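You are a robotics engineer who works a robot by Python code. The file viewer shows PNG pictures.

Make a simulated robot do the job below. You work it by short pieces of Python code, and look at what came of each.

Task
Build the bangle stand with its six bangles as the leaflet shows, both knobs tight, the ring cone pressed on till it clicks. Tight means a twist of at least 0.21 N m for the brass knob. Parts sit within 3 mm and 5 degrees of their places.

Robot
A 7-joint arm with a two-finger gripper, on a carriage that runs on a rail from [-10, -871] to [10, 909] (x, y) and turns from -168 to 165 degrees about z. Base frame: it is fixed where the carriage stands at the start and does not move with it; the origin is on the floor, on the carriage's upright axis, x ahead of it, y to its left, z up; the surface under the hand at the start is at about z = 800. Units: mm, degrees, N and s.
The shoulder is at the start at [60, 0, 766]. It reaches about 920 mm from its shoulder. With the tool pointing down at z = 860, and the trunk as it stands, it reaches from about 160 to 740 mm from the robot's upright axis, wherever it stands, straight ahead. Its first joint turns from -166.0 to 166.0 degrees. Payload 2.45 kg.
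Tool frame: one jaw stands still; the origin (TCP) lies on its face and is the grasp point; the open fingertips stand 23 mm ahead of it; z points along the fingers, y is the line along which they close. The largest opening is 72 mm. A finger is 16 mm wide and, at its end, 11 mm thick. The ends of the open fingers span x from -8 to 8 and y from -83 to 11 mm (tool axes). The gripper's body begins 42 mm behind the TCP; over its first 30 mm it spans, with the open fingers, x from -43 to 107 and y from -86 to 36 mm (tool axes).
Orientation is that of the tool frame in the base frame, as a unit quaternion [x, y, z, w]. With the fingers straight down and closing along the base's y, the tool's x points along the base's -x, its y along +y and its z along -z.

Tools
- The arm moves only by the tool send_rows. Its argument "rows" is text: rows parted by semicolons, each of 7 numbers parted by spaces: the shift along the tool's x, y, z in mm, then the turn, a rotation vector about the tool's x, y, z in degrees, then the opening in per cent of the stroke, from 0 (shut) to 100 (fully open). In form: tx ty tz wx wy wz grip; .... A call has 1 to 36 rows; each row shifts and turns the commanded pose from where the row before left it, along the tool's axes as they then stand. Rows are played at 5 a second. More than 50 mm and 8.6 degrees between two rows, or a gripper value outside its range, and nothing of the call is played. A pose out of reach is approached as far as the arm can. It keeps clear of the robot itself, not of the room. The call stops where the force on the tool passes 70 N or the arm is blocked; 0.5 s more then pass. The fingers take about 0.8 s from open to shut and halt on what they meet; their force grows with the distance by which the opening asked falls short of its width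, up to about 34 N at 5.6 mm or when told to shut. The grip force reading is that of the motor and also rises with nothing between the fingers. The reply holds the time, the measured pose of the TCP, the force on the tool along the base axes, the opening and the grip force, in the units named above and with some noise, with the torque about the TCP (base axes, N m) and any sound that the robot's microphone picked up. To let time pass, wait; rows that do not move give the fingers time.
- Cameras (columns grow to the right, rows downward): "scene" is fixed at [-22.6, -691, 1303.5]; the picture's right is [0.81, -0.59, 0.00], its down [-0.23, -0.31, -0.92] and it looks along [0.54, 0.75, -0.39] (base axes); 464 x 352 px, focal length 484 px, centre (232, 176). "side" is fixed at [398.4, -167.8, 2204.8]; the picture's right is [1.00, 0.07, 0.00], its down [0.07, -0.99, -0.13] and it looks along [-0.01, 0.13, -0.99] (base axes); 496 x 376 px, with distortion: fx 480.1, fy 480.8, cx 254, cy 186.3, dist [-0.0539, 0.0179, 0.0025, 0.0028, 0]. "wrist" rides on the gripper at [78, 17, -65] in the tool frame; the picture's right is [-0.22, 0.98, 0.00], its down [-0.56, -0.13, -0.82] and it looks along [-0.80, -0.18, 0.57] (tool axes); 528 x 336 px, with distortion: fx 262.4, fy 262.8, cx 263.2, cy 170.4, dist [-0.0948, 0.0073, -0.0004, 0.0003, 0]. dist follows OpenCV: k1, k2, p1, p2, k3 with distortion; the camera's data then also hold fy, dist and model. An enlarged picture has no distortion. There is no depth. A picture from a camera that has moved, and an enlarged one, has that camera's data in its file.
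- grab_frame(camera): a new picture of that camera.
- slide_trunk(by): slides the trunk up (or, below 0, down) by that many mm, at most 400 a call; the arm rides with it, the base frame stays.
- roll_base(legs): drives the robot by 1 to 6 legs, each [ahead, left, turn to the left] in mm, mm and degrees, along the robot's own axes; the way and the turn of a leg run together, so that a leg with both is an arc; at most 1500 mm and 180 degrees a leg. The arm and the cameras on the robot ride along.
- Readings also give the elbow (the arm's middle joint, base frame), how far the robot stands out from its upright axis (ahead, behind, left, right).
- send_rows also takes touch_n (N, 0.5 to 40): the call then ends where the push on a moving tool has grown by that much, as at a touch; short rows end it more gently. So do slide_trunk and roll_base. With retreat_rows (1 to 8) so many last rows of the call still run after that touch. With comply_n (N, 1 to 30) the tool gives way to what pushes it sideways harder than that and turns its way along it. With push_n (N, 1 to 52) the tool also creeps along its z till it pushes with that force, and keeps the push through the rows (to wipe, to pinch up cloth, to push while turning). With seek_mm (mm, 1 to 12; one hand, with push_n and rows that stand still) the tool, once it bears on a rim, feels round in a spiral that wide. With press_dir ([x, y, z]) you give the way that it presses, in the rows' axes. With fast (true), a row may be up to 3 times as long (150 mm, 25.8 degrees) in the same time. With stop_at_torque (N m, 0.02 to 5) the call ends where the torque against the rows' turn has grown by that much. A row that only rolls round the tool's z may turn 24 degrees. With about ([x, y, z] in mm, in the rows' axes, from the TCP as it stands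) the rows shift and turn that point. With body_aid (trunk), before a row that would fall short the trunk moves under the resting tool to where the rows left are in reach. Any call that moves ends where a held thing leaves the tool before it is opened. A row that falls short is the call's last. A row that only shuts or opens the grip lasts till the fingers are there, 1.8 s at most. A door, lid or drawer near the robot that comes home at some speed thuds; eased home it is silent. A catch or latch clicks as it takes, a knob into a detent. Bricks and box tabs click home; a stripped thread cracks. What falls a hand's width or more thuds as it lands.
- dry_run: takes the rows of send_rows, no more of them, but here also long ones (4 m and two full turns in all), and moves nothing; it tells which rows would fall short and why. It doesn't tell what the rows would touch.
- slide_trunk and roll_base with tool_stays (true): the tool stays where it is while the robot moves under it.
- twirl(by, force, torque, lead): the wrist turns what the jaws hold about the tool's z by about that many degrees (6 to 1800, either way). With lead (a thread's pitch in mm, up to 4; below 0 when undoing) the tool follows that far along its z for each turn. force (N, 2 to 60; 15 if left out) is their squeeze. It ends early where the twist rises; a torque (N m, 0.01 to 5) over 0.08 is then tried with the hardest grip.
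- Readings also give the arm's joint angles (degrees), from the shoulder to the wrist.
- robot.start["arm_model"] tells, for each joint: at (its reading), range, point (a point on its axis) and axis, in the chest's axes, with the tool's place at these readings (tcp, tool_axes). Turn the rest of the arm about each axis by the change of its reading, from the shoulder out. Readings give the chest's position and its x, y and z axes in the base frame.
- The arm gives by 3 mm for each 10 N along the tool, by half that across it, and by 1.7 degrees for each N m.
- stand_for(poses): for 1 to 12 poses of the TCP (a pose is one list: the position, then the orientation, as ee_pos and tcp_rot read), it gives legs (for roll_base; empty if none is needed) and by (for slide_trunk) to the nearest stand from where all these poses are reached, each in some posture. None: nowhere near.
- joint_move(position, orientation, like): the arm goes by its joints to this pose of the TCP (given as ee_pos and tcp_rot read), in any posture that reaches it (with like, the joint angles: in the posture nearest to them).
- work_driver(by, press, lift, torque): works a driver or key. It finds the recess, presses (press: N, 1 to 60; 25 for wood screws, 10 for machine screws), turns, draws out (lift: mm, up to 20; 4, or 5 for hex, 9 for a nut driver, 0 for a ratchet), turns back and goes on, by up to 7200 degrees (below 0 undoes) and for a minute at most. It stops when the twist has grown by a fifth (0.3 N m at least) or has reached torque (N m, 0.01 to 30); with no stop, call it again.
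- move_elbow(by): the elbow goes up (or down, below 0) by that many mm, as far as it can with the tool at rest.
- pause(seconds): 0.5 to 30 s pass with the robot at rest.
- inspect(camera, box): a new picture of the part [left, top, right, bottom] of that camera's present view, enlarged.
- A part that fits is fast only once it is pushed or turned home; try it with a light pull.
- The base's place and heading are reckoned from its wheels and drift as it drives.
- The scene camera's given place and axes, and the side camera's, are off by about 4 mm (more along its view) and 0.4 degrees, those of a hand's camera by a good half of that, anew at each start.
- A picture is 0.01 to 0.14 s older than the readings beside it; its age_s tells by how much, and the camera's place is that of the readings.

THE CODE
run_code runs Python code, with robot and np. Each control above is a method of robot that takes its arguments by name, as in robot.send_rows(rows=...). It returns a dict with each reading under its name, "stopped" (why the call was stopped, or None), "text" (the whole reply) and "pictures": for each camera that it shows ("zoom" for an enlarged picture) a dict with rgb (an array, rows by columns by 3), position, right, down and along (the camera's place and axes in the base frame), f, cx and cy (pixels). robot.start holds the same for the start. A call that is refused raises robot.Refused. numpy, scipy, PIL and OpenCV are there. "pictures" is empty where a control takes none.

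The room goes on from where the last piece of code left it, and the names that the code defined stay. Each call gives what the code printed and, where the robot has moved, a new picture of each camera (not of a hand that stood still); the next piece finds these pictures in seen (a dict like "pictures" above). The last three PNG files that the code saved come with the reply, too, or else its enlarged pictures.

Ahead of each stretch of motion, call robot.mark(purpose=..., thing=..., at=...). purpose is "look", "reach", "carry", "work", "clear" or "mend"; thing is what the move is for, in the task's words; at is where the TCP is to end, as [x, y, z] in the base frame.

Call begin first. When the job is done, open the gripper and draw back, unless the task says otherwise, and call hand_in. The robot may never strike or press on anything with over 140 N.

Request:
begin()

```text
The code runs in /workdir/runs/start0.
t: 0.0
ee_pos: [409.0, 0.6, 1106.5]
tcp_rot: [-0.001, 1.0, 0.0, 0.0]
contact_force: [-0.6, -0.3, -0.5]
torque: [-0.02, 0.01, -0.05]
gripper_width: 72.0
gripper_force: 0.0
joint angles: [-3.3, 1.0, -3.3, 74.8, -47.9, 131.4, -47.9]
elbow: [105.9, 1.2, 1170.9]
trunk travel left (down, up): [-249.0, 341.0]
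robot x, y, heading: [2.7, 2.1, 0.0]
stands out: [475.0, 228.0, 1120.0, 1083.0]
chest position: [-0.2, -0.0, 764.9]
chest axes: [[1.0, 0.0, 0.0], [0.0, 1.0, 0.0], [0.0, 0.0, 1.0]]
at 0 s; pictures: scene, wrist, side
```

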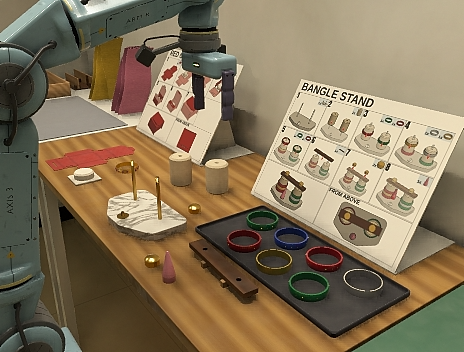

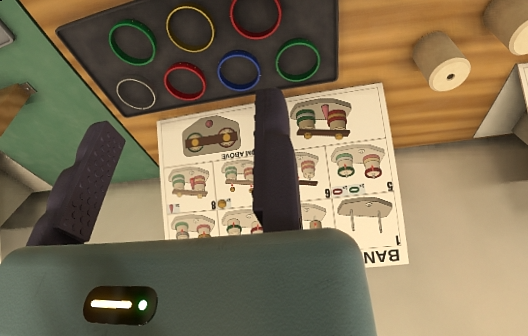

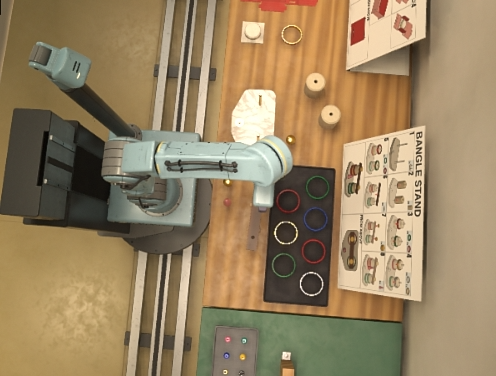

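```python
from PIL import Image
import json
print(robot.start.keys())
print(robot.start['arm_model'])
def zoom(cam, box, name=None):
    r = robot.inspect(camera=cam, box=box)
    p = r['pictures']['zoom']
    if name: Image.fromarray(p['rgb']).save(name)
    return p
p=zoom('scene',[250,70,464,280],'a.png'); print(p['rgb'].shape, {k:v for k,v in p.items() if k!='rgb'})
p=zoom('scene',[275,85,365,155],'b.png')
p=zoom('scene',[345,100,455,185],'c.png')
```

```text
dict_keys(['stopped', 'text', 't', 'ee_pos', 'tcp_rot', 'contact_force', 'torque', 'gripper_width', 'gripper_force', 'joint angles', 'elbow', 'trunk travel left (down, up)', 'robot x, y, heading', 'stands out', 'chest position', 'chest axes', 'pictures', 'arm_model'])
{'at': [-3.31, 0.96, -3.32, 74.78, -47.89, 131.44, -47.93], 'range': [[-164.0, 164.0], [-84.0, 118.0], [-147.0, 147.0], [2.0, 147.0], [-164.0, 164.0], [-164.0, 164.0], [-172.0, 172.0]], 'point': [[60.0, 0.0, -168.4], [60.0, 0.0, 0.0], [62.0, 0.1, 121.7], [105.1, 0.4, 405.2], [196.2, 0.4, 467.8], [409.8, 0.4, 522.1], [409.8, 0.4, 452.1]], 'axis': [[0.0, 0.0, -1.0], [-0.0577, 0.9983, 0.0], [0.0168, 0.001, 0.9999], [0.0002, 1.0, -0.001], [0.9692, 0.0, 0.2462], [0.6431, 0.58, -0.5], [0.0001, 0.0001, -1.0]], 'slides': [False, False, False, False, False, False, False], 'tcp': [409.8, 0.5, 340.5], 'tool_axes': [[-1.0, 0.0004, -0.0001], [0.0004, 1.0, 0.0001], [0.0001, 0.0001, -1.0]]}
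(352, 464, 3) {'position': array([ -22.6, -691. , 1303.5]), 'right': array([ 0.8104, -0.5859,  0.    ]), 'down': array([-0.2256, -0.312 , -0.9229]), 'along': array([ 0.5407,  0.7479, -0.385 ]), 'f': 810.5, 'cx': 75.1, 'cy': 177.7, 'age_s': 0.043}
at 0 s; pictures: a.png, b.png, c.png
```

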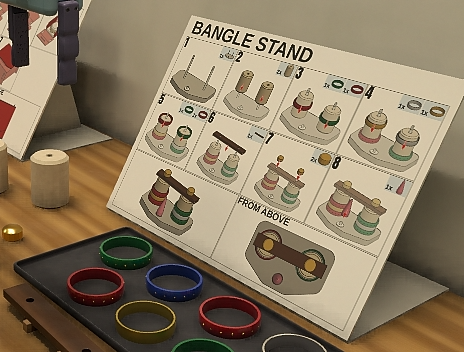

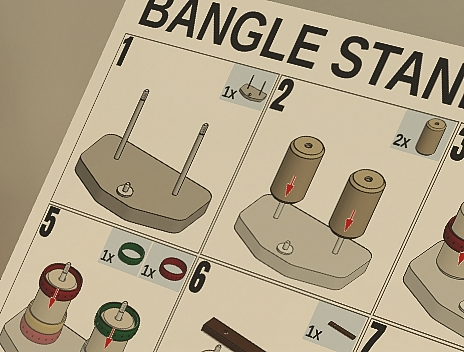

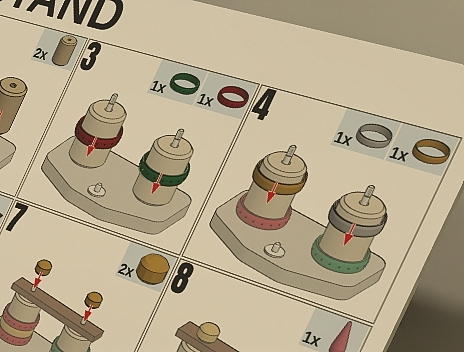

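```python
def mosaic(cam, boxes, name, cols=2):
    ims=[zoom(cam,b)['rgb'] for b in boxes]
    h=max(i.shape[0] for i in ims); w=max(i.shape[1] for i in ims)
    rows=(len(ims)+cols-1)//cols
    M=np.zeros((rows*h,cols*w,3),np.uint8)
    for k,i in enumerate(ims):
        M[(k//cols)*h:(k//cols)*h+i.shape[0],(k%cols)*w:(k%cols)*w+i.shape[1]]=i
    Image.fromarray(M).save(name)
mosaic('scene',[[265,122,325,172],[295,130,355,180],[335,138,395,192],[380,155,445,220]],'a.png')
mosaic('scene',[[255,160,325,215],[320,185,400,250],[345,100,405,155],[385,112,450,175]],'b.png')
mosaic('side',[[335,150,385,215],[330,215,390,285],[360,130,425,215],[355,205,425,300]],'c.png')
```

```text
at 0 s; pictures: a.png, b.png, c.png
```

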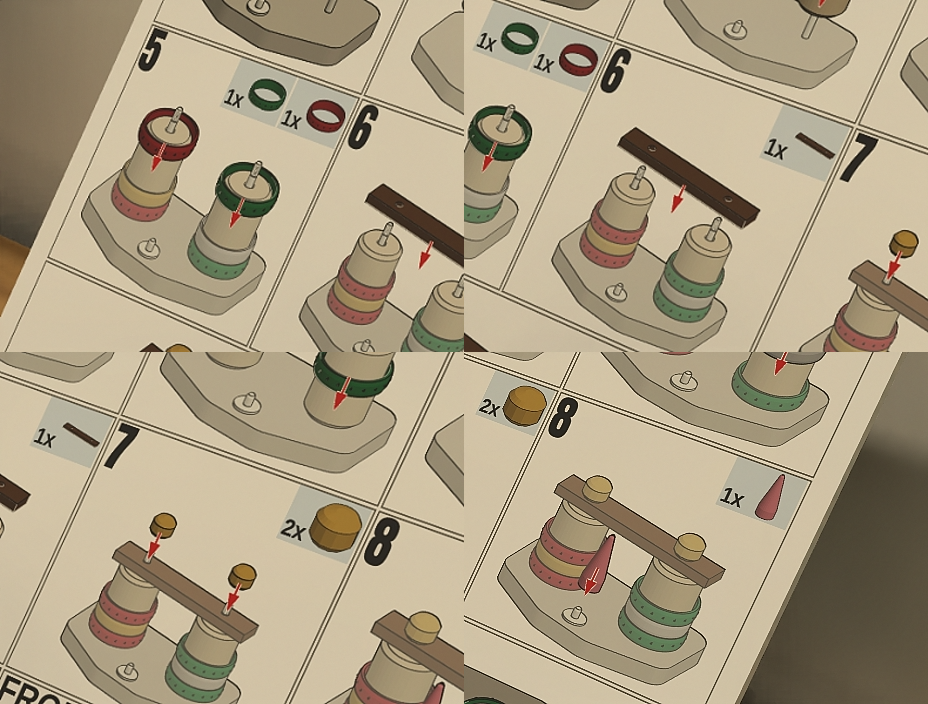

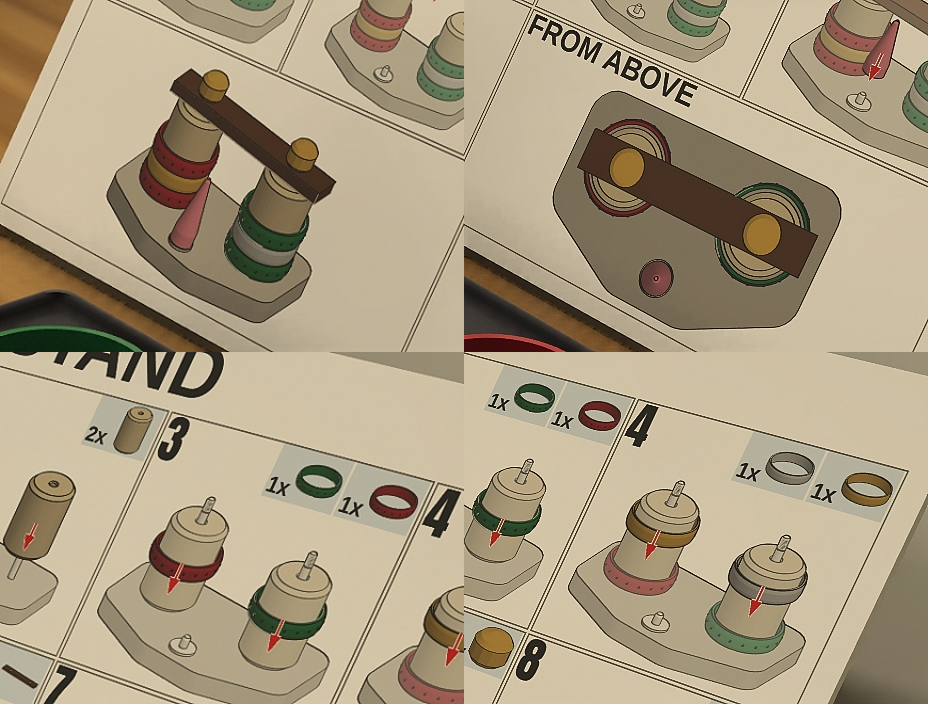

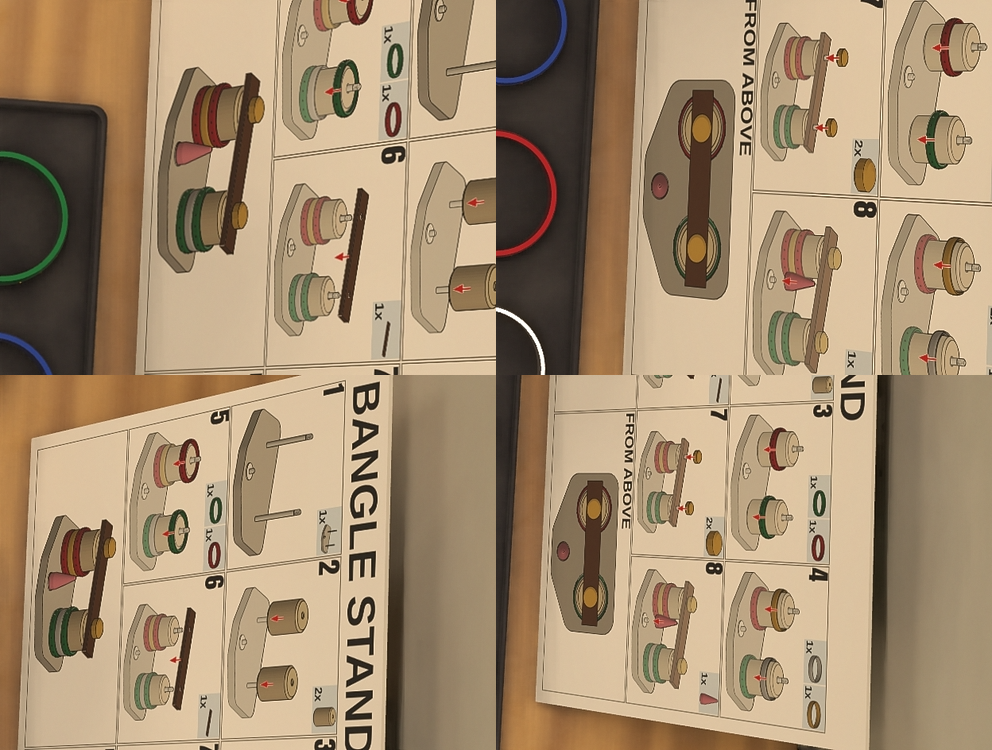

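```python
mosaic('scene',[[100,150,210,245],[160,140,240,220],[135,230,275,310],[190,200,410,340]],'a.png')
mosaic('side',[[220,75,310,155],[290,60,350,140],[205,165,295,260],[255,160,345,310]],'b.png')
mosaic('scene',[[60,145,145,195],[135,240,195,290],[180,230,265,305],[100,185,160,235]],'c.png')
```

```text
at 0 s; pictures: a.png, b.png, c.png
```

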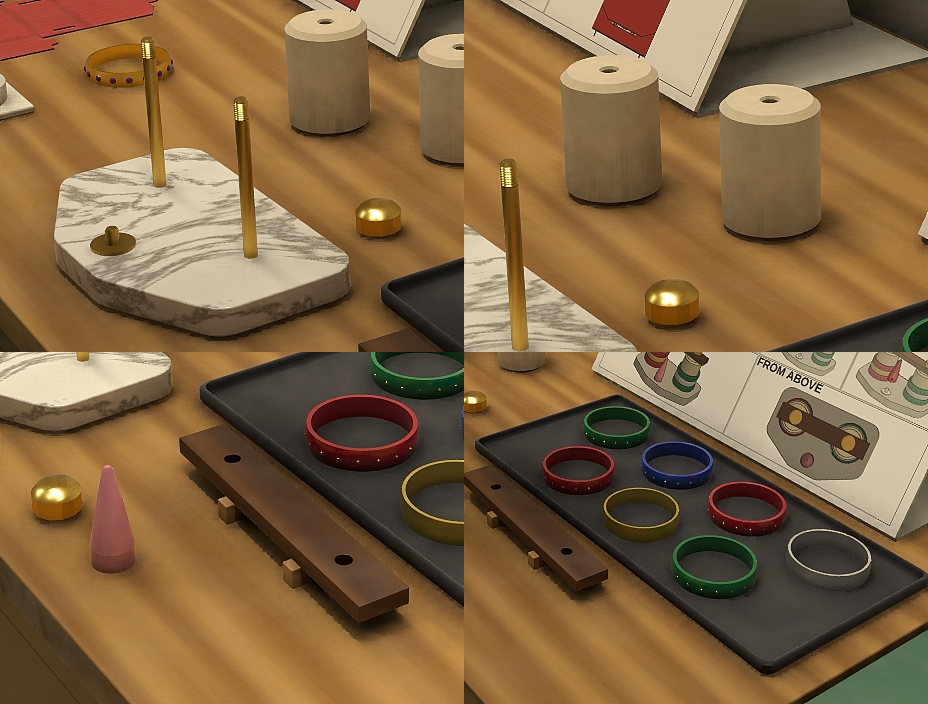

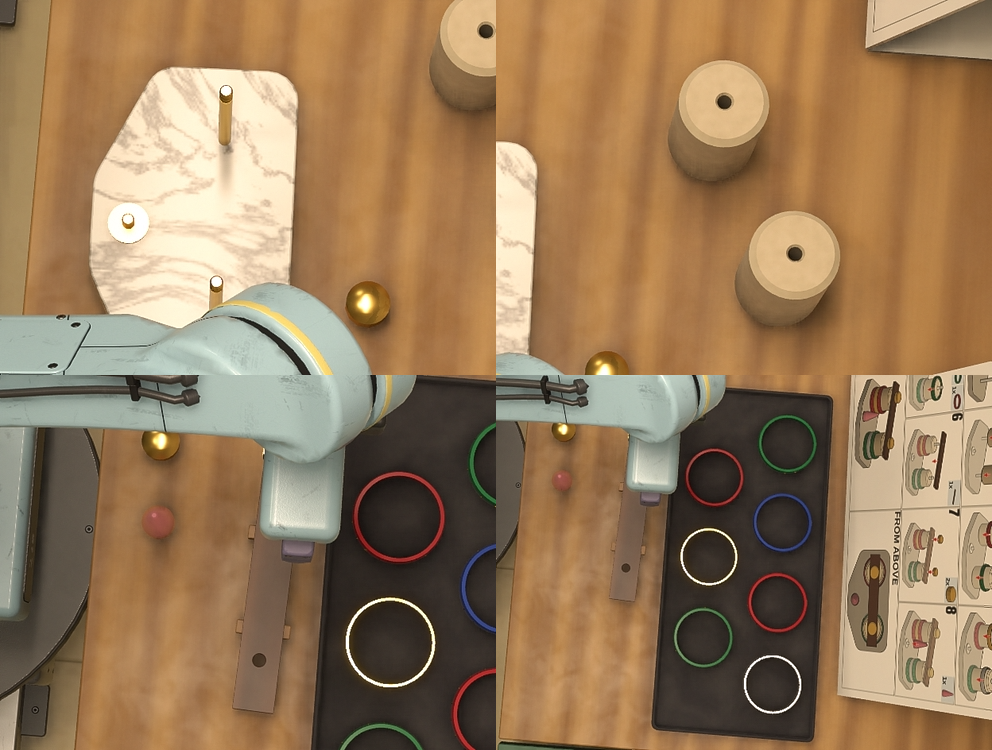

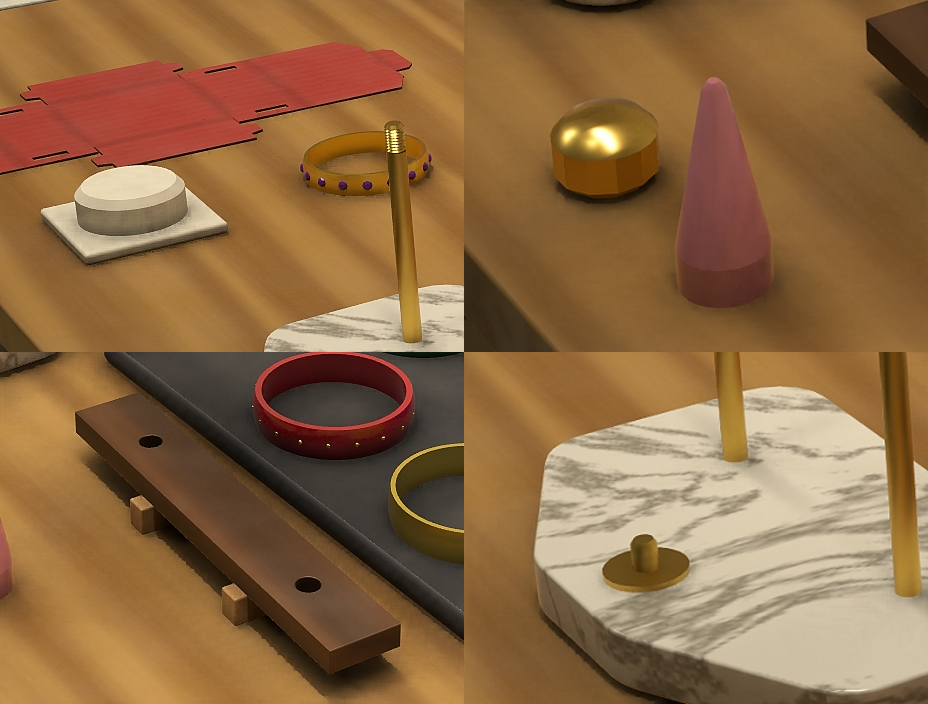

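```python
import cv2, pickle
from scipy.spatial.transform import Rotation as Rot
from scipy.optimize import least_squares
from PIL import ImageDraw
P={}
def Z(key,cam,box):
    r=robot.inspect(camera=cam, box=box); p=r['pictures']['zoom']; p['cam']=cam
    p['ee']=np.array(r['ee_pos']) if 'ee_pos' in r else None; p['q']=np.array(r['tcp_rot']) if 'tcp_rot' in r else None
    P[key]=p; return p
def Rm(p): return np.array([p['right'],p['down'],p['along']])
def ray(p,u,v):
    fy=p.get('fy',p['f'])
    if p.get('dist') is not None:
        K=np.array([[p['f'],0,p['cx']],[0,fy,p['cy']],[0,0,1.]])
        x,y=cv2.undistortPoints(np.array([[[u,v]]],float),K,np.array(p['dist'],float))[0,0]
    else: x,y=(u-p['cx'])/p['f'],(v-p['cy'])/fy
    d=Rm(p).T@np.array([x,y,1.]); return np.array(p['position'],float),d/np.linalg.norm(d)
def proj(p,X):
    X=np.atleast_2d(np.array(X,float)); c=(X-p['position'])@Rm(p).T
    fy=p.get('fy',p['f'])
    if p.get('dist') is not None:
        K=np.array([[p['f'],0,p['cx']],[0,fy,p['cy']],[0,0,1.]])
        return cv2.projectPoints(c,np.zeros(3),np.zeros(3),K,np.array(p['dist'],float))[0][:,0]
    return np.c_[p['cx']+p['f']*c[:,0]/c[:,2],p['cy']+fy*c[:,1]/c[:,2]]
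def onz(p,u,v,z):
    o,d=ray(p,u,v); return o+d*(z-o[2])/d[2]
def tri(obs):
    A=np.zeros((3,3));b=np.zeros(3);L=[]
    for p,u,v in obs:
        o,d=ray(p,u,v);M=np.eye(3)-np.outer(d,d);A+=M;b+=M@o;L.append((o,M))
    X=np.linalg.solve(A,b); return X,[round(float(np.linalg.norm(M@(X-o))),1) for o,M in L]
def show(keys,name,cols=2,s=1,grid=False):
    ims=[(P[k]['rgb'] if isinstance(k,str) else k) for k in keys]
    if s!=1: ims=[cv2.resize(i,None,fx=s,fy=s,interpolation=cv2.INTER_CUBIC) for i in ims]
    h=max(i.shape[0] for i in ims); w=max(i.shape[1] for i in ims)
    rows=(len(ims)+cols-1)//cols
    M=np.zeros((rows*h,min(cols,len(ims))*w,3),np.uint8)
    for k,i in enumerate(ims):
        M[(k//cols)*h:(k//cols)*h+i.shape[0],(k%cols)*w:(k%cols)*w+i.shape[1]]=i
    Image.fromarray(M).save(name)
np.set_printoptions(precision=2,suppress=True,linewidth=150)
r=robot.inspect(camera='wrist',box=[380,0,528,110]); print(r.keys(), r['text'])
Z('s_base','scene',[100,150,210,245]);Z('s_rolls','scene',[160,140,240,220]);Z('s_cone','scene',[135,230,275,310]);Z('s_tray','scene',[190,200,410,340])
Z('t_base','side',[220,75,310,155]);Z('t_rolls','side',[290,60,350,140]);Z('t_cone','side',[205,165,295,260]);Z('t_tray','side',[255,160,345,310])
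Z('w0_rolls','wrist',[380,0,528,110]);Z('w0_tray1','wrist',[50,0,230,125]);Z('w0_tray2','wrist',[190,0,400,125]);Z('w0_fing','wrist',[220,75,330,235])
show(['w0_rolls','w0_tray1','w0_tray2','w0_fing'],'a.png')
for c in ('scene','side','wrist'):
    P[c+'0']=robot.start['pictures'][c]; print({k:v for k,v in P[c+'0'].items() if k!='rgb'})
print('rodL top',tri([(P['s_base'],148,39),(P['t_base'],226,91)]))
print('rodR top',tri([(P['s_base'],240,99),(P['t_base'],216.5,282)]))
print('rodL foot',tri([(P['s_base'],159,184),(P['t_base'],225,141)]))
print('peg top',tri([(P['s_base'],112,229),(P['t_base'],128,219)]))
print('roll1',tri([(P['s_rolls'],609-464,69.5),(P['t_rolls'],724-496,101)]))
print('roll2',tri([(P['s_rolls'],770-464,99.5),(P['t_rolls'],795-496,253)]))
print('knob1',tri([(P['s_base'],378,211),(P['t_base'],367.5,302)]))
print('cone tip',tri([(P['s_cone'],108,466-352),(P['t_cone'],157,514-376)]))
print('bar hole',tri([(P['s_cone'],344,560-352),(P['t_cone'],259,660-376)]))
Z('s_hand','scene',[175,45,255,125]);Z('t_hand','side',[235,160,300,220])
show(['s_hand','t_hand'],'b.png',s=1.5)
```

```text
dict_keys(['stopped', 'text', '2.38 times; it has an f, cx and cy of its own', 'pictures']) 2.38 times; it has an f, cx and cy of its own
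{'position': array([ -22.6, -691. , 1303.5]), 'right': array([ 0.81, -0.59,  0.  ]), 'down': array([-0.23, -0.31, -0.92]), 'along': array([ 0.54,  0.75, -0.39]), 'f': 483.6, 'cx': 232.0, 'cy': 176.0, 'age_s': 0.043}
{'position': array([ 398.4, -167.8, 2204.8]), 'right': array([1.  , 0.07, 0.  ]), 'down': array([ 0.07, -0.99, -0.13]), 'along': array([-0.01,  0.13, -0.99]), 'f': 480.1, 'cx': 254.0, 'cy': 186.3, 'fy': 480.8, 'dist': array([-0.05,  0.02,  0.  ,  0.  ,  0.  ]), 'model': 'radial', 'age_s': 0.048}
{'position': array([ 331.8,   18.7, 1172. ]), 'right': array([0.22, 0.98, 0.  ]), 'down': array([ 0.56, -0.13,  0.82]), 'along': array([ 0.8 , -0.18, -0.57]), 'f': 262.4, 'cx': 263.2, 'cy': 170.4, 'fy': 262.8, 'dist': array([-0.09,  0.01, -0.  ,  0.  ,  0.  ]), 'model': 'radial', 'age_s': 0.032}
rodL top (array([387.74, 256.38, 920.31]), [0.3, 0.3])
rodR top (array([389.3 , 140.72, 920.01]), [0.1, 0.1])
rodL foot (array([387.61, 255.82, 823.99]), [0.6, 0.6])
peg top (array([330.69, 198.16, 833.32]), [0.0, 0.0])
roll1 (array([544.5 , 318.95, 879.  ]), [0.9, 0.9])
roll2 (array([592.77, 225.42, 878.78]), [1.1, 1.1])
knob1 (array([485.5 , 158.69, 815.93]), [0.7, 0.7])
cone tip (array([312.69, -36.59, 858.22]), [0.5, 0.5])
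bar hole (array([ 392.98, -134.9 ,  822.12]), [0.6, 0.6])
at 0 s; pictures: a.png, b.png
```

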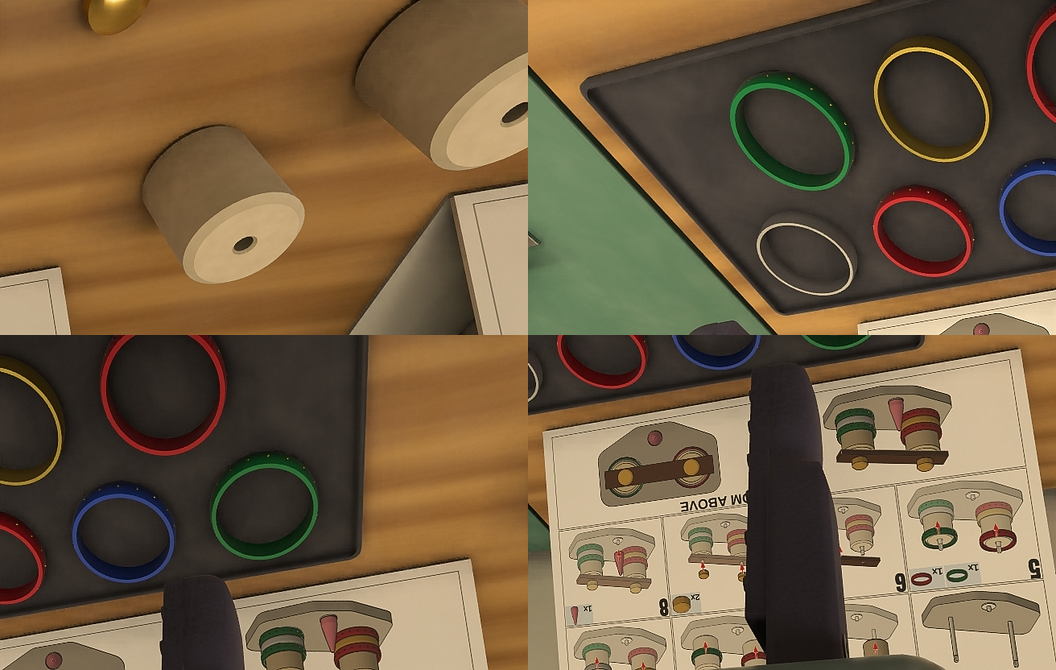

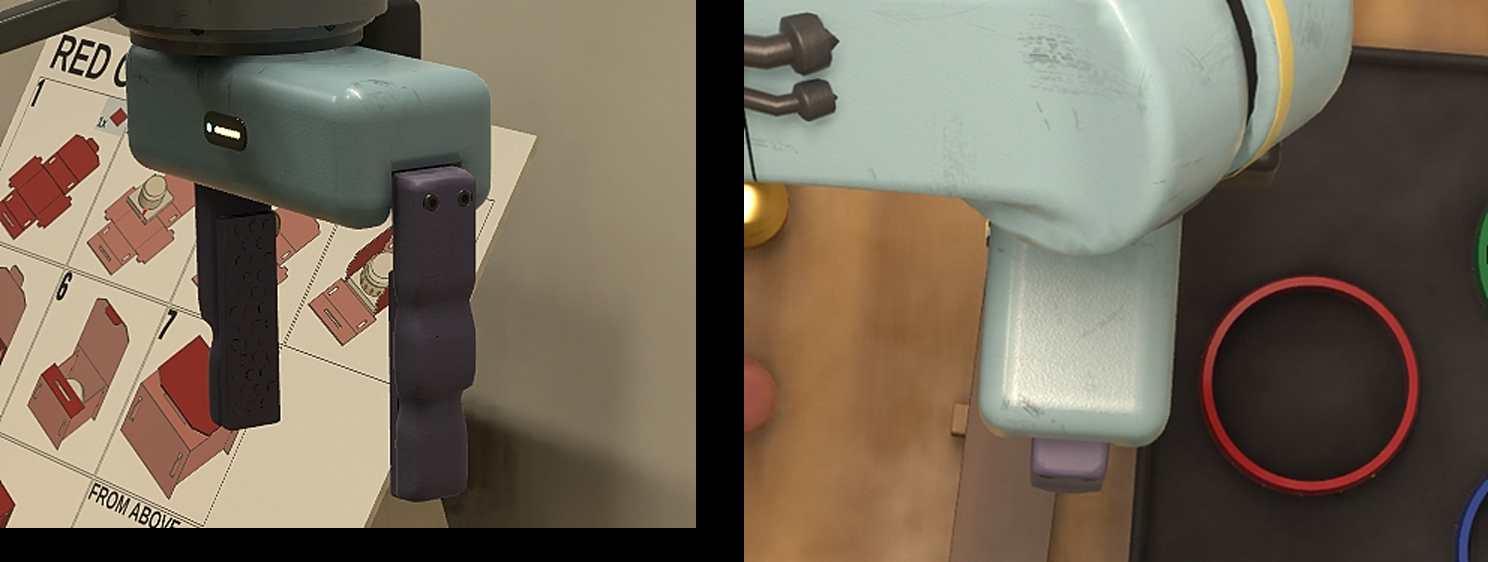

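```python
def ZX(key,cam,X,half,full=None):
    """zoom around 3D point, half = half height of the view in mm"""
    p=full if full is not None else P[cam+'0']
    u,v=proj(p,X)[0]; d=(np.array(X)-p['position'])@p['along']; h=half*p['f']/d
    H,W=p['rgb'].shape[:2]; w=h*W/H
    box=[max(0,u-w),max(0,v-h),min(W,u+w),min(H,v+h)]
    return Z(key,cam,[int(round(b)) for b in box])
bang={}
for n,(u,v) in dict(g1=(787,443),r1=(714.5,477),bl=(782.5,522),au=(708.5,556),r2=(777.5,602),g2=(703,637),ag=(772,684)).items():
    bang[n]=onz(P['t_tray'],u-496,v-376,820); print(n,bang[n])
for n in ['g1','r1','au','r2','g2','ag']:
    ZX('t_'+n,'side',bang[n],48);ZX('s_'+n,'scene',bang[n]-[0,0,7],36)
show(['t_'+n for n in ['g1','r1','au','r2','g2','ag']],'a.png',cols=3)
show(['s_'+n for n in ['g1','r1','au','r2','g2','ag']],'b.png',cols=3)
print([ (P['t_'+n]['f'],P['s_'+n]['f']) for n in ['g1','r1']])
```

```text
g1 [570.03  22.59 820.  ]
r1 [488.13 -22.69 820.  ]
bl [569.39 -69.55 820.  ]
au [ 486.47 -114.23  820.  ]
r2 [ 568.25 -161.32  820.  ]
g2 [ 485.53 -206.44  820.  ]
ag [ 566.68 -253.79  820.  ]
[(5410.9, 5099.3), (5410.9, 4674.4)]
at 0 s; pictures: a.png, b.png
```

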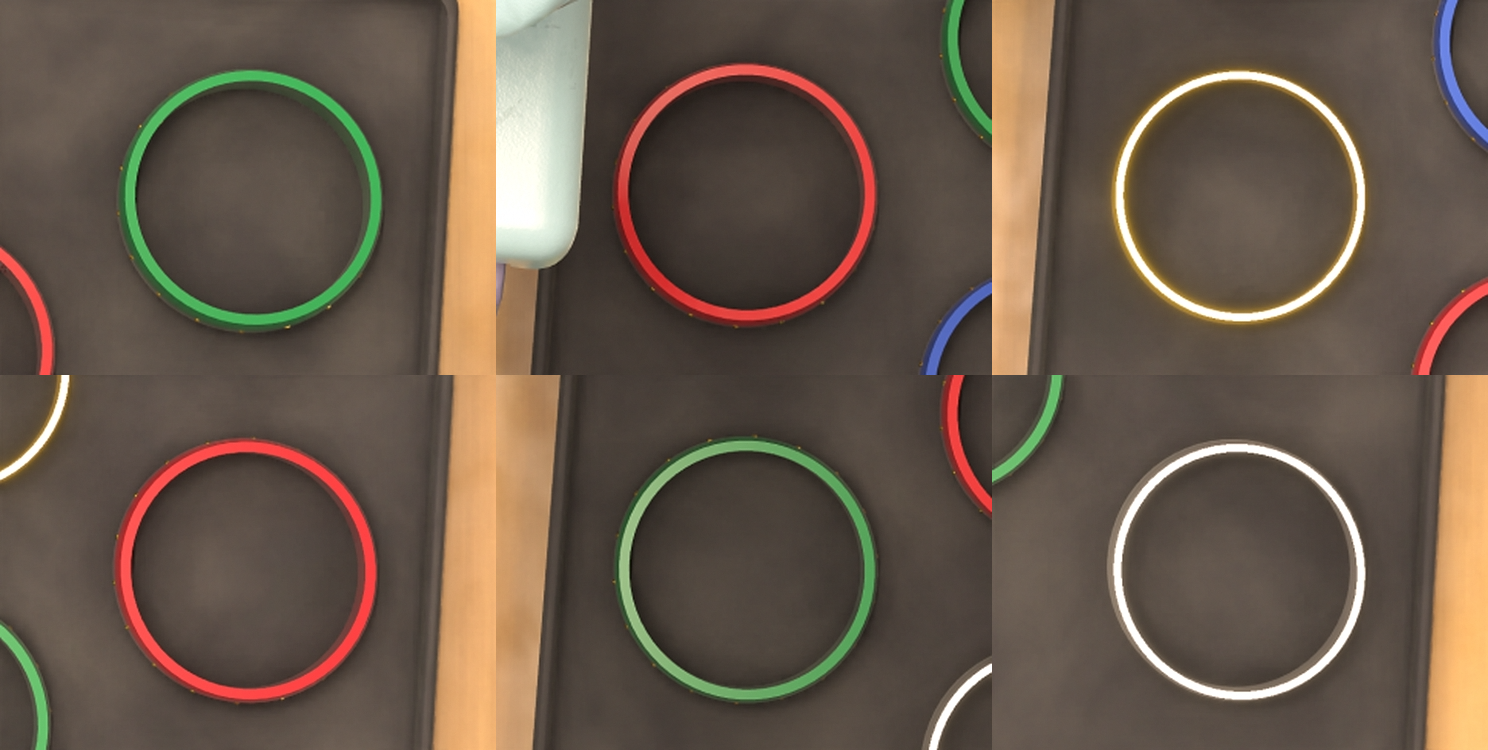

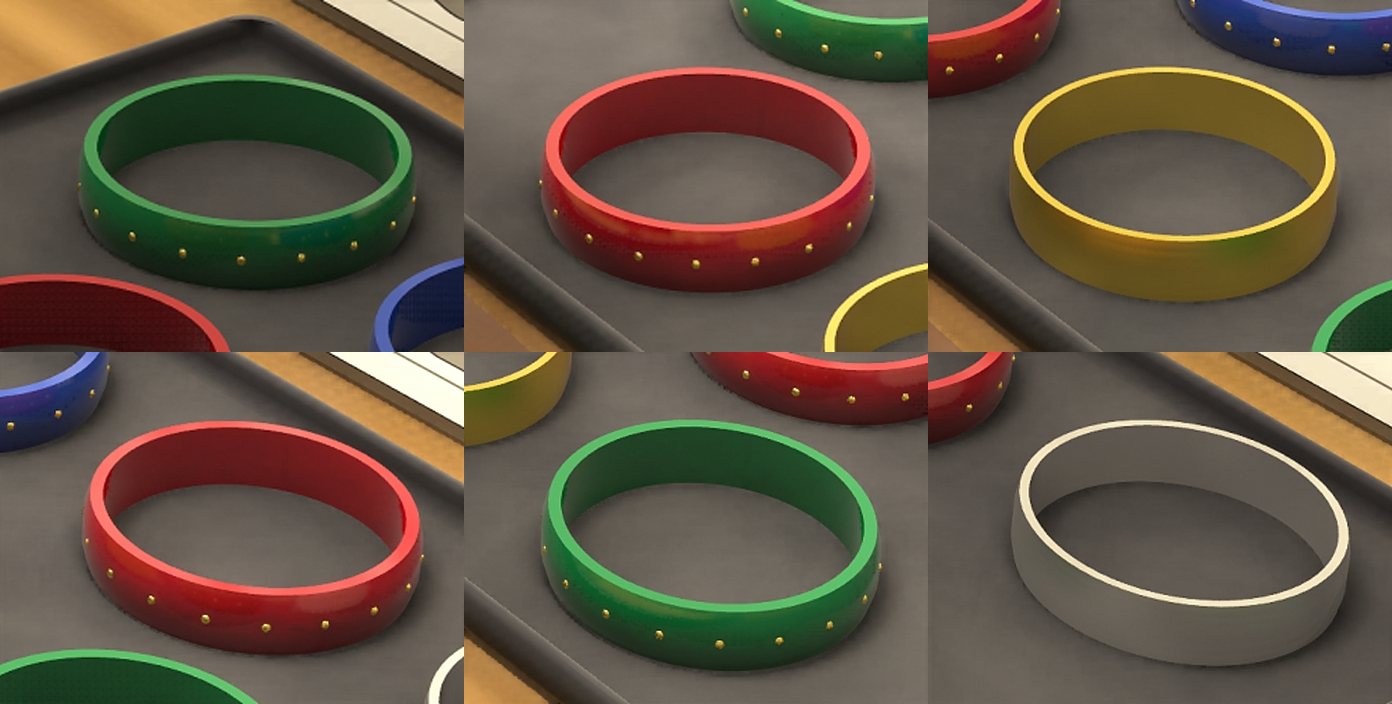

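```python
from scipy.ndimage import map_coordinates, gaussian_filter, gaussian_filter1d
def samp(p,X,ch='max',sig=0.7):
    key='_g'+str(ch)+str(sig)
    if key not in p:
        im=p['rgb'].astype(float)
        g=im.max(2) if ch=='max' else (im.mean(2) if ch=='mean' else im[:,:,ch])
        p[key]=gaussian_filter(g,sig)
    uv=proj(p,X); H,W=p['rgb'].shape[:2]
    val=map_coordinates(p[key],[uv[:,1]-PO,uv[:,0]-PO],order=1,mode='nearest')
    ok=(uv[:,0]>1)&(uv[:,0]<W-2)&(uv[:,1]>1)&(uv[:,1]<H-2)
    return val,ok
PO=0.5
def circfit(pts,r0=None):
    c0=pts.mean(0)
    if r0 is None:
        f=lambda a: np.linalg.norm(pts-a[:2],axis=1)-a[2]
        s=least_squares(f,[*c0,np.linalg.norm(pts-c0,axis=1).mean()],loss='cauchy',f_scale=0.15)
        return s.x,f(s.x)
    f=lambda a: np.linalg.norm(pts-a[:2],axis=1)-r0
    s=least_squares(f,c0,loss='cauchy',f_scale=0.15); return np.r_[s.x,r0],f(s.x)
def ringfit(p,c,r=31.3,w=2.6,search=12):
    c=np.array(c,float); th=np.linspace(0,2*np.pi,90,endpoint=False); D=np.c_[np.cos(th),np.sin(th),0*th]
    best=(-1e9,None)
    for dx in np.arange(-search,search+.1,.75):
        for dy in np.arange(-search,search+.1,.75):
            cc=c+[dx,dy,0]
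            v,ok=samp(p,np.r_[cc+D*r,cc+D*(r-w),cc+D*(r+w)]); v=v.reshape(3,-1); ok=ok.reshape(3,-1).all(0)
            s=(np.minimum(v[0]-v[1],v[0]-v[2])*ok).sum()
            if s>best[0]: best=(s,cc)
    c=best[1]
    for it in range(2):
        pts=[];ws=[]
        rs=np.arange(r-3,r+3,0.05)
        for d in D:
            v,ok=samp(p,c+rs[:,None]*d)
            if not ok.all(): continue
            g=gaussian_filter1d(v,3,order=1)
            i0=np.argmax(g[:len(rs)//2+8]); i1=len(rs)//2-8+np.argmin(g[len(rs)//2-8:])
            pts.append(c+d*rs[i0]); ws.append(rs[i1]-rs[i0])
        pts=np.array(pts)
        f=lambda a: np.linalg.norm(pts[:,:2]-a[:2],axis=1)-a[2]
        s=least_squares(f,[c[0],c[1],30],loss='cauchy',f_scale=0.15); a=s.x; res=f(a); c=np.r_[a[:2],c[2]]
    return c,a[2],np.median(ws),np.median(abs(res)),proj(p,pts[abs(res)<0.4])
for n in ['bl']:
    ZX('t_'+n,'side',bang[n],48);ZX('s_'+n,'scene',bang[n]-[0,0,7],36)
RF={}
for n in bang:
    ZX('w_'+n,'wrist',bang[n],55)
    for c in 'tsw':
        RF[c,n]=ringfit(P[c+'_'+n],bang[n],r=31.0 if n in('au','ag') else 31.3)
        print(n,c,RF[c,n][0],np.round(RF[c,n][1:4],2),len(RF[c,n][4]))
show(['w_'+n for n in bang],'a.png',cols=3)
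```

```text
g1 t [570.8   20.86 820.  ] [30.41  2.65  0.01] 90
g1 s [572.41  20.13 820.  ] [30.75  2.65  0.07] 90
g1 w [561.91  20.18 820.  ] [30.16  2.6   0.03] 90
r1 t [488.14 -24.2  820.  ] [30.4   2.65  0.01] 90
r1 s [488.7  -25.21 820.  ] [30.72  2.65  0.06] 90
r1 w [480.05 -24.4  820.  ] [30.19  2.6   0.02] 76
bl t [569.67 -71.22 820.  ] [30.42  2.65  0.02] 90
bl s [570.84 -72.63 820.  ] [30.72  2.65  0.04] 90
bl w [560.6  -71.06 820.  ] [30.13  2.6   0.03] 90
au t [ 487.13 -116.23  820.  ] [30.3   2.15  0.05] 90
au s [ 487.26 -117.94  820.  ] [30.74  1.95  0.04] 90
au w [ 478.78 -115.7   820.  ] [30.15  1.95  0.04] 90
r2 t [ 568.61 -163.4   820.  ] [30.42  2.7   0.02] 90
r2 s [ 569.37 -165.51  820.  ] [30.74  2.7   0.04] 90
r2 w [ 559.22 -162.17  820.  ] [30.09  2.6   0.04] 90
g2 t [ 485.96 -208.43  820.  ] [30.44  2.6   0.01] 90
g2 s [ 485.67 -210.65  820.  ] [30.73  2.6   0.03] 90
g2 w [ 477.49 -206.8   820.  ] [30.13  2.6   0.04] 90
ag t [ 567.46 -255.42  820.  ] [30.33  2.1   0.03] 90
ag s [ 567.78 -258.28  820.  ] [30.73  1.95  0.03] 90
ag w [ 557.87 -253.17  820.  ] [30.08  1.9   0.07] 90
at 0 s; pictures: a.png
```

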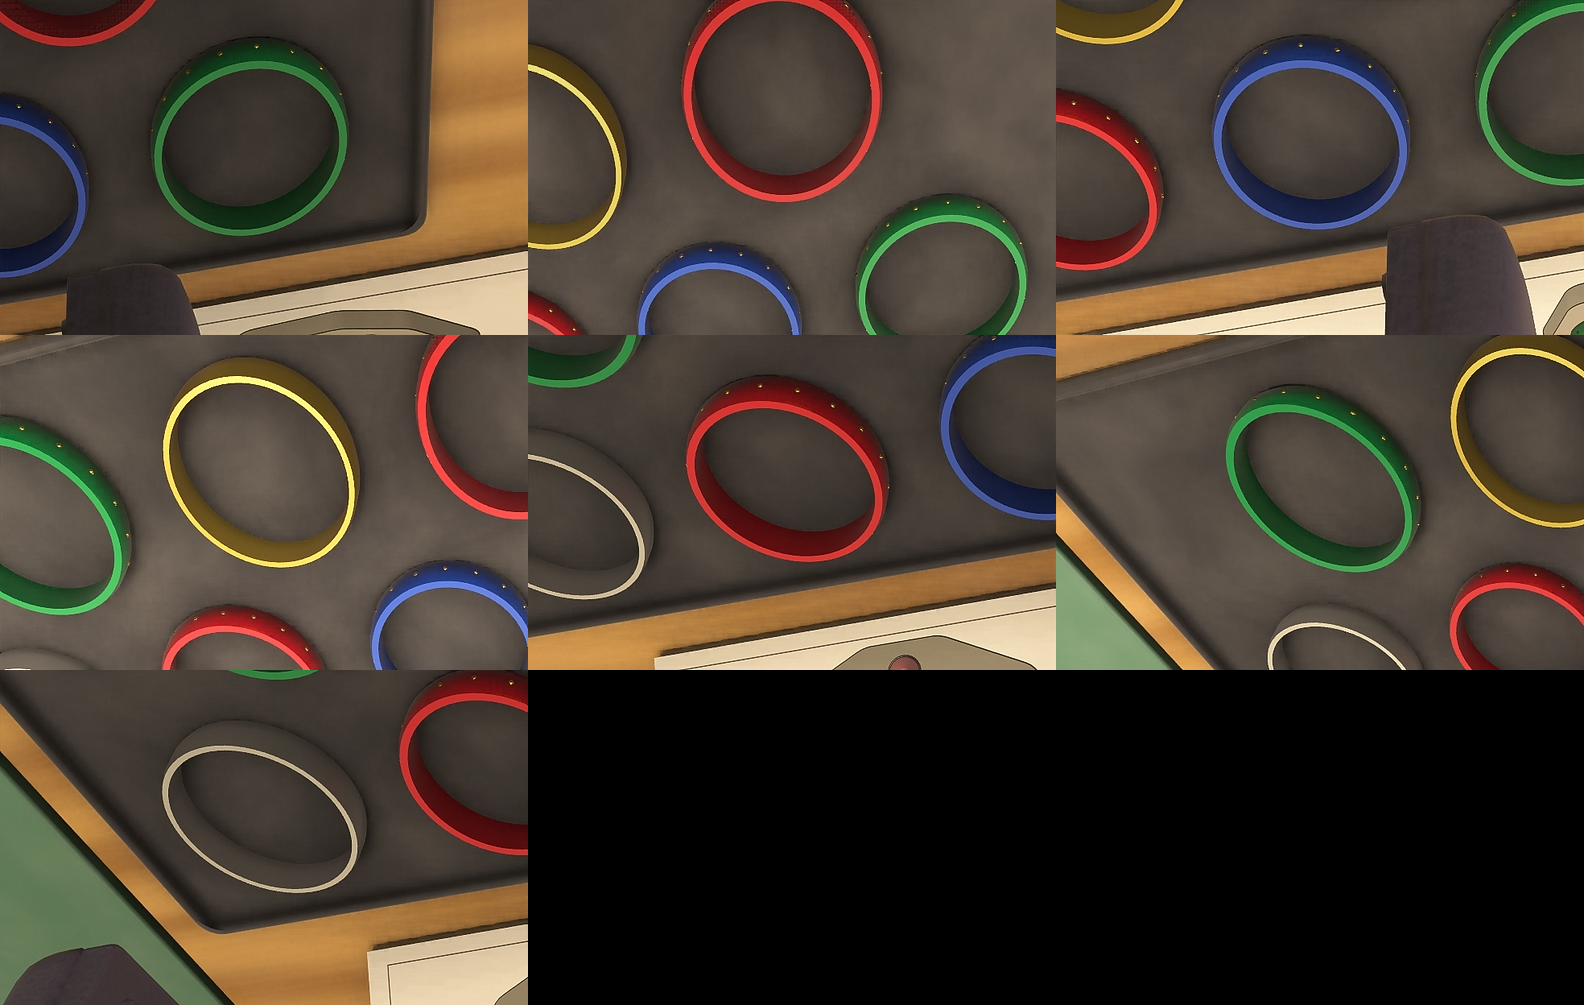

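```python
def tool2base(ee,q,X): return np.array(ee)+Rot.from_quat(q).apply(X)
def draw(p,lines,s=2,col=(0,255,255)):
    im=cv2.resize(p['rgb'],None,fx=s,fy=s,interpolation=cv2.INTER_CUBIC).copy()
    for L in lines:
        uv=proj(p,L)*s-0.5
        if len(uv)==1: cv2.drawMarker(im,tuple(int(round(a)) for a in uv[0]),col,cv2.MARKER_CROSS,9,1)
        else: cv2.polylines(im,[np.round(np.clip(uv,-1e5,1e5)*16).astype(np.int32)],False,col,1,cv2.LINE_AA,4)
    return im
def boxl(x0,x1,y0,y1,z0,z1):
    L=[[[x0,y0,z],[x1,y0,z],[x1,y1,z],[x0,y1,z],[x0,y0,z]] for z in (z0,z1)]
    L+=[[[x,y,z0],[x,y,z1]] for x in (x0,x1) for y in (y0,y1)]
    return [np.array(l,float) for l in L]
def circ(c,r,n=60):
    th=np.linspace(0,2*np.pi,n); return np.array(c,float)+r*np.c_[np.cos(th),np.sin(th),0*th]
def gam(im,g=0.55): return (255*(im/255.)**g).astype(np.uint8)
r=robot.grab_frame(camera='wrist'); print(r.keys(), r['text'])
for i in range(5):
    p=robot.grab_frame(camera='wrist')['pictures']['wrist']; print(p['position'],np.round(p['along'],4).tolist(),np.round(p['right'],4).tolist())
ee0=np.array([409.4,0.5,1106.0]); q0=[0,1,0,0]
print(robot.start['ee_pos'],robot.start['tcp_rot'])
FL=[tool2base(ee0,q0,l) for l in boxl(-8,8,0,11,-42,23)+boxl(-8,8,-83,-72,-42,23)]
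ZX('s_f1','scene',[409,5,1095],28);ZX('s_f2','scene',[409,-77,1095],28);ZX('t_f2','side',[409,-77,1125],35)
ZX('w_f1','wrist',[409,5,1095],25);ZX('w_f2','wrist',[409,-72,1095],30)
show([gam(draw(P[k],FL,1.5)) for k in ['s_f1','s_f2','t_f2','s_hand']],'a.png')
show([gam(draw(P[k],FL,1.5)) for k in ['w_f1','w_f2','wrist0']],'b.png')
```

```text
dict_keys(['stopped', 'text', 'taken', 'pictures']) taken
[ 331.8   18.7 1172. ] [0.7996, -0.1792, -0.5732] [0.2187, 0.9758, 0.0001]
[ 331.8   18.7 1172. ] [0.7996, -0.1792, -0.5732] [0.2187, 0.9758, 0.0001]
[ 331.8   18.7 1172. ] [0.7996, -0.1792, -0.5732] [0.2187, 0.9758, 0.0001]
[ 331.8   18.7 1172. ] [0.7996, -0.1792, -0.5732] [0.2187, 0.9758, 0.0001]
[ 331.8   18.7 1172. ] [0.7996, -0.1792, -0.5732] [0.2187, 0.9758, 0.0001]
[409.0, 0.6, 1106.5] [-0.001, 1.0, 0.0, 0.0]
at 0 s; pictures: a.png, b.png
```

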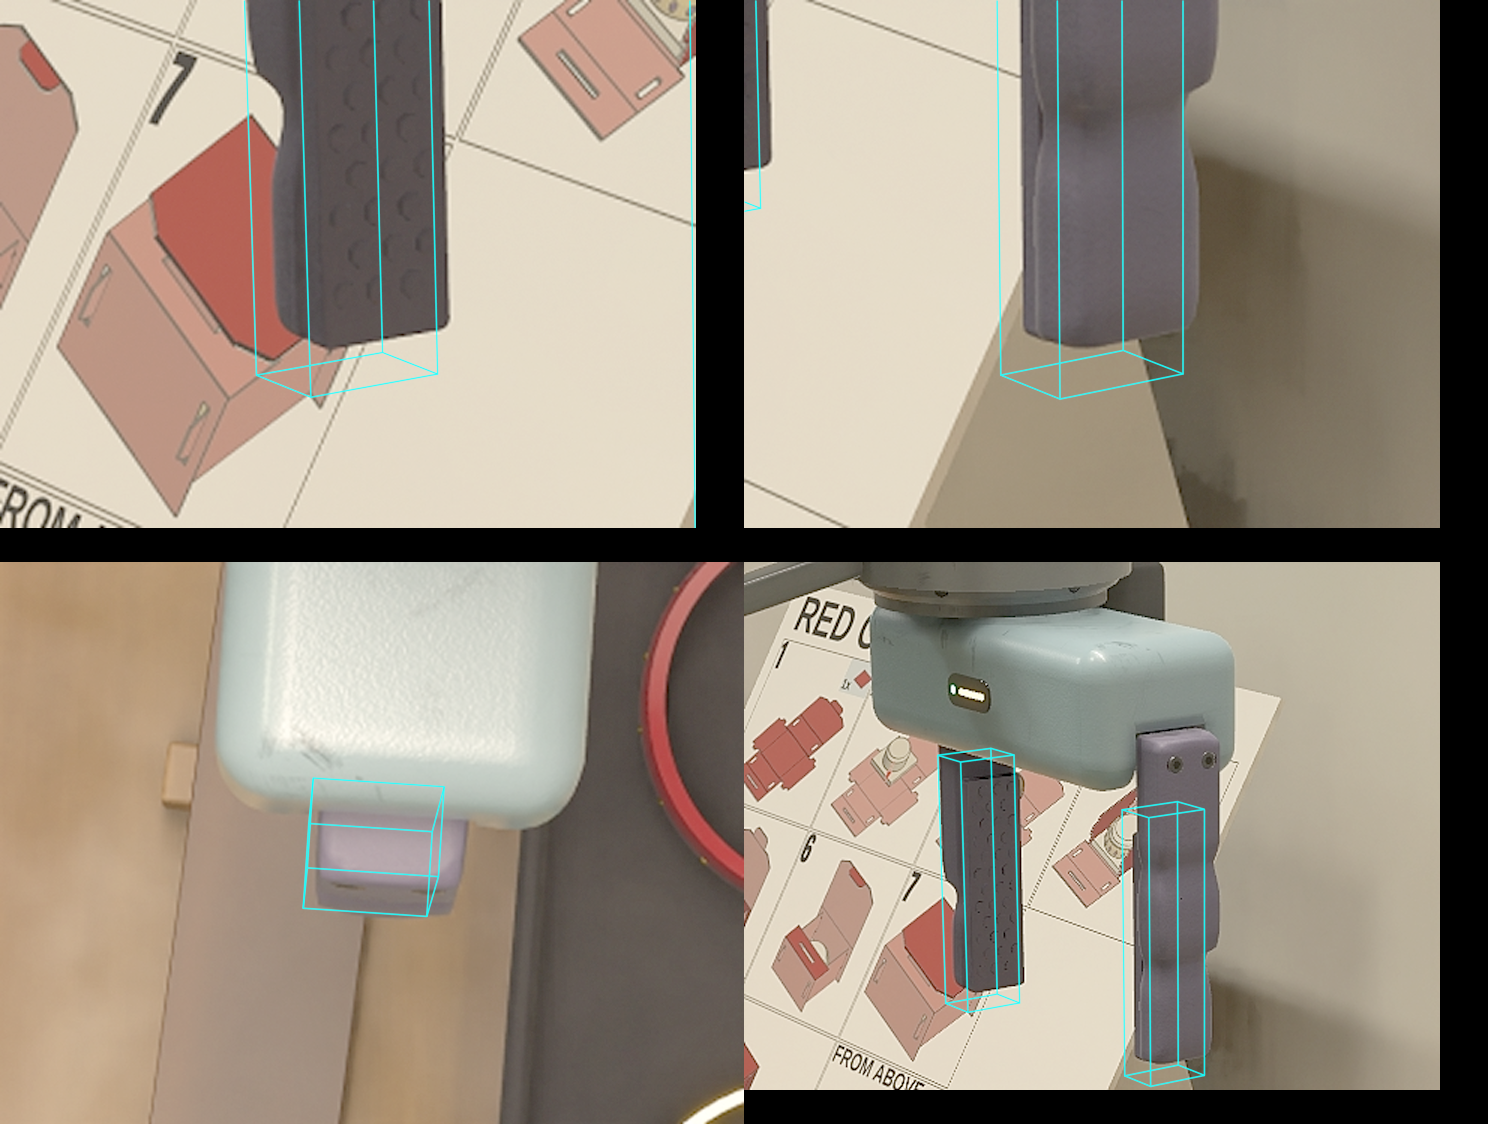

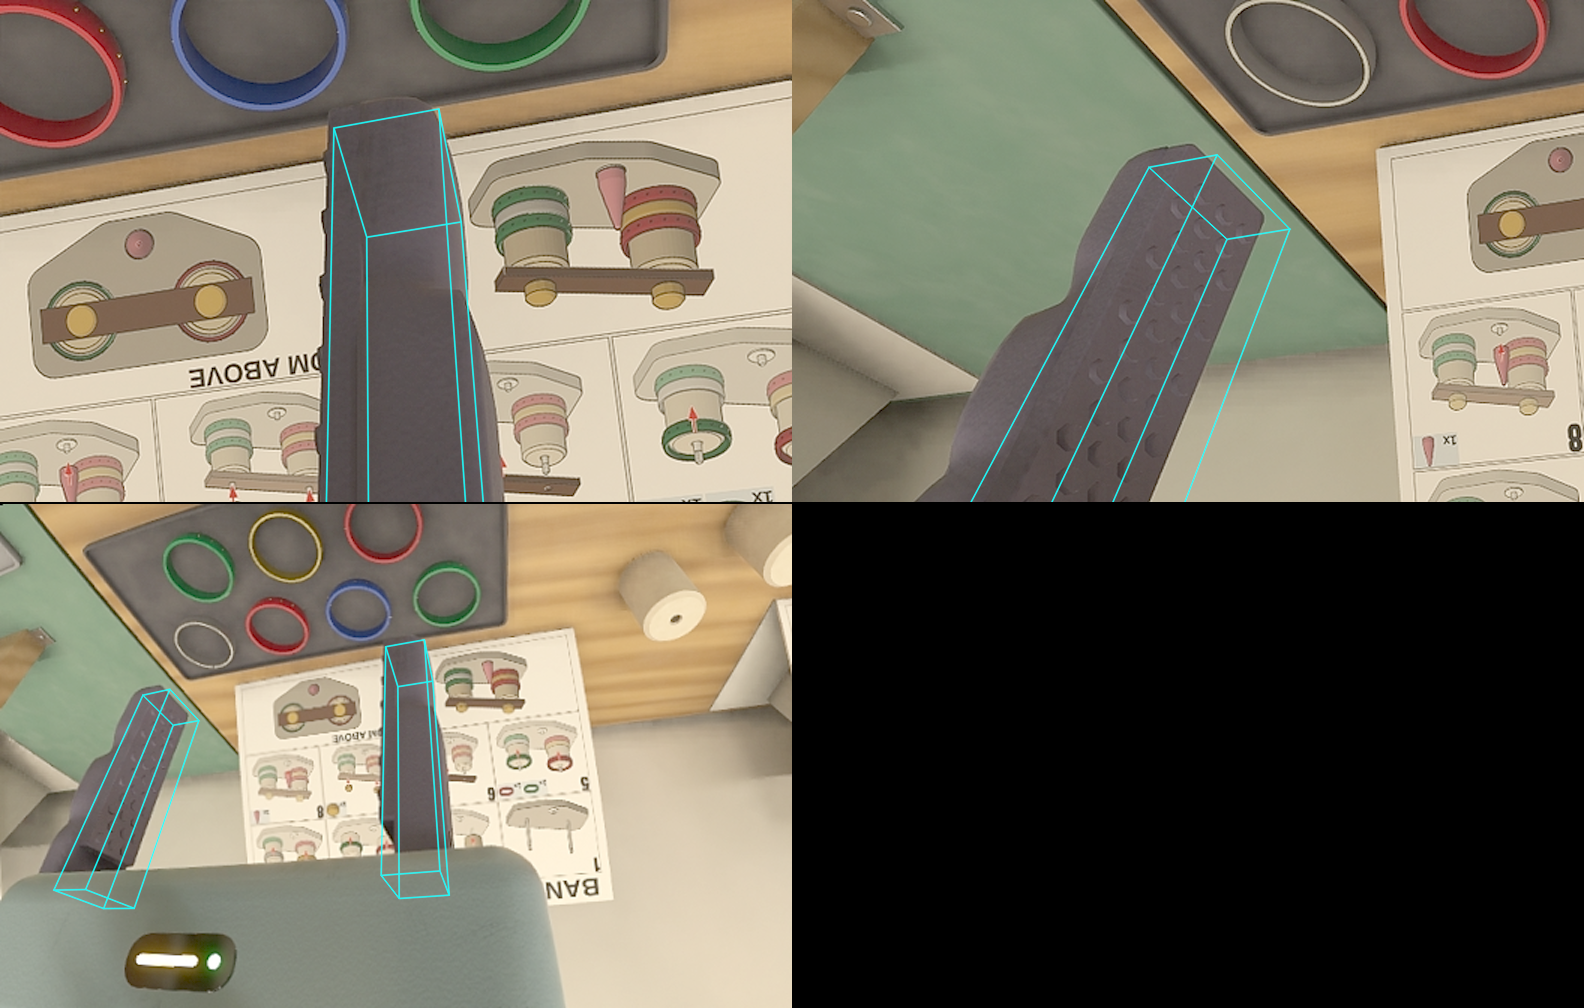

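```python
pts0=dict(rodL=[387.7,256.4,915],rodR=[389.3,140.7,915],peg=[330.7,198.2,828],k1=[485.5,158.7,810],k2=[309,23,810],cone=[312.7,-36.6,830],roll1=[544.5,319,842],roll2=[592.8,225.4,842],barR=[393,-135,820],barL=[393,-20,820],footL=[387.6,256,830],footR=[389.3,140.7,830])
for k,X in pts0.items():
    h=58 if k.startswith('roll') else 36 if k in('cone','barR','barL') else 22
    ZX('s_'+k,'scene',X,h); ZX('t_'+k,'side',X,max(h,28))
show(['s_rodL','s_rodR','s_peg','t_rodL','t_rodR','t_peg','s_footL','s_footR','t_footL'],'a.png',cols=3)
show(['s_k1','s_k2','s_cone','t_k1','t_k2','t_cone'],'b.png',cols=3)
show(['s_roll1','s_roll2','s_barR','t_roll1','t_roll2','t_barR','s_barL'],'c.png',cols=3)
for k in pts0:
    for c in 'st':
        p=P[c+'_'+k]; print(c,k,'px/mm',round(p['f']/((np.array(pts0[k])-p['position'])@p['along']),3))
```

```text
s rodL px/mm 7.164
t rodL px/mm 5.472
s rodR px/mm 7.781
t rodR px/mm 5.533
s peg px/mm 7.446
t peg px/mm 5.165
s k1 px/mm 7.032
t k1 px/mm 5.123
s k2 px/mm 8.013
t k2 px/mm 5.181
s cone px/mm 4.867
t cone px/mm 5.214
s roll1 px/mm 3.051
t roll1 px/mm 3.148
s roll2 px/mm 3.029
t roll2 px/mm 3.191
s barR px/mm 4.902
t barR px/mm 5.23
s barL px/mm 4.908
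t barL px/mm 5.171
s footL px/mm 6.955
t footL px/mm 5.147
s footR px/mm 7.533
t footR px/mm 5.201
at 0 s; pictures: a.png, b.png, c.png
```

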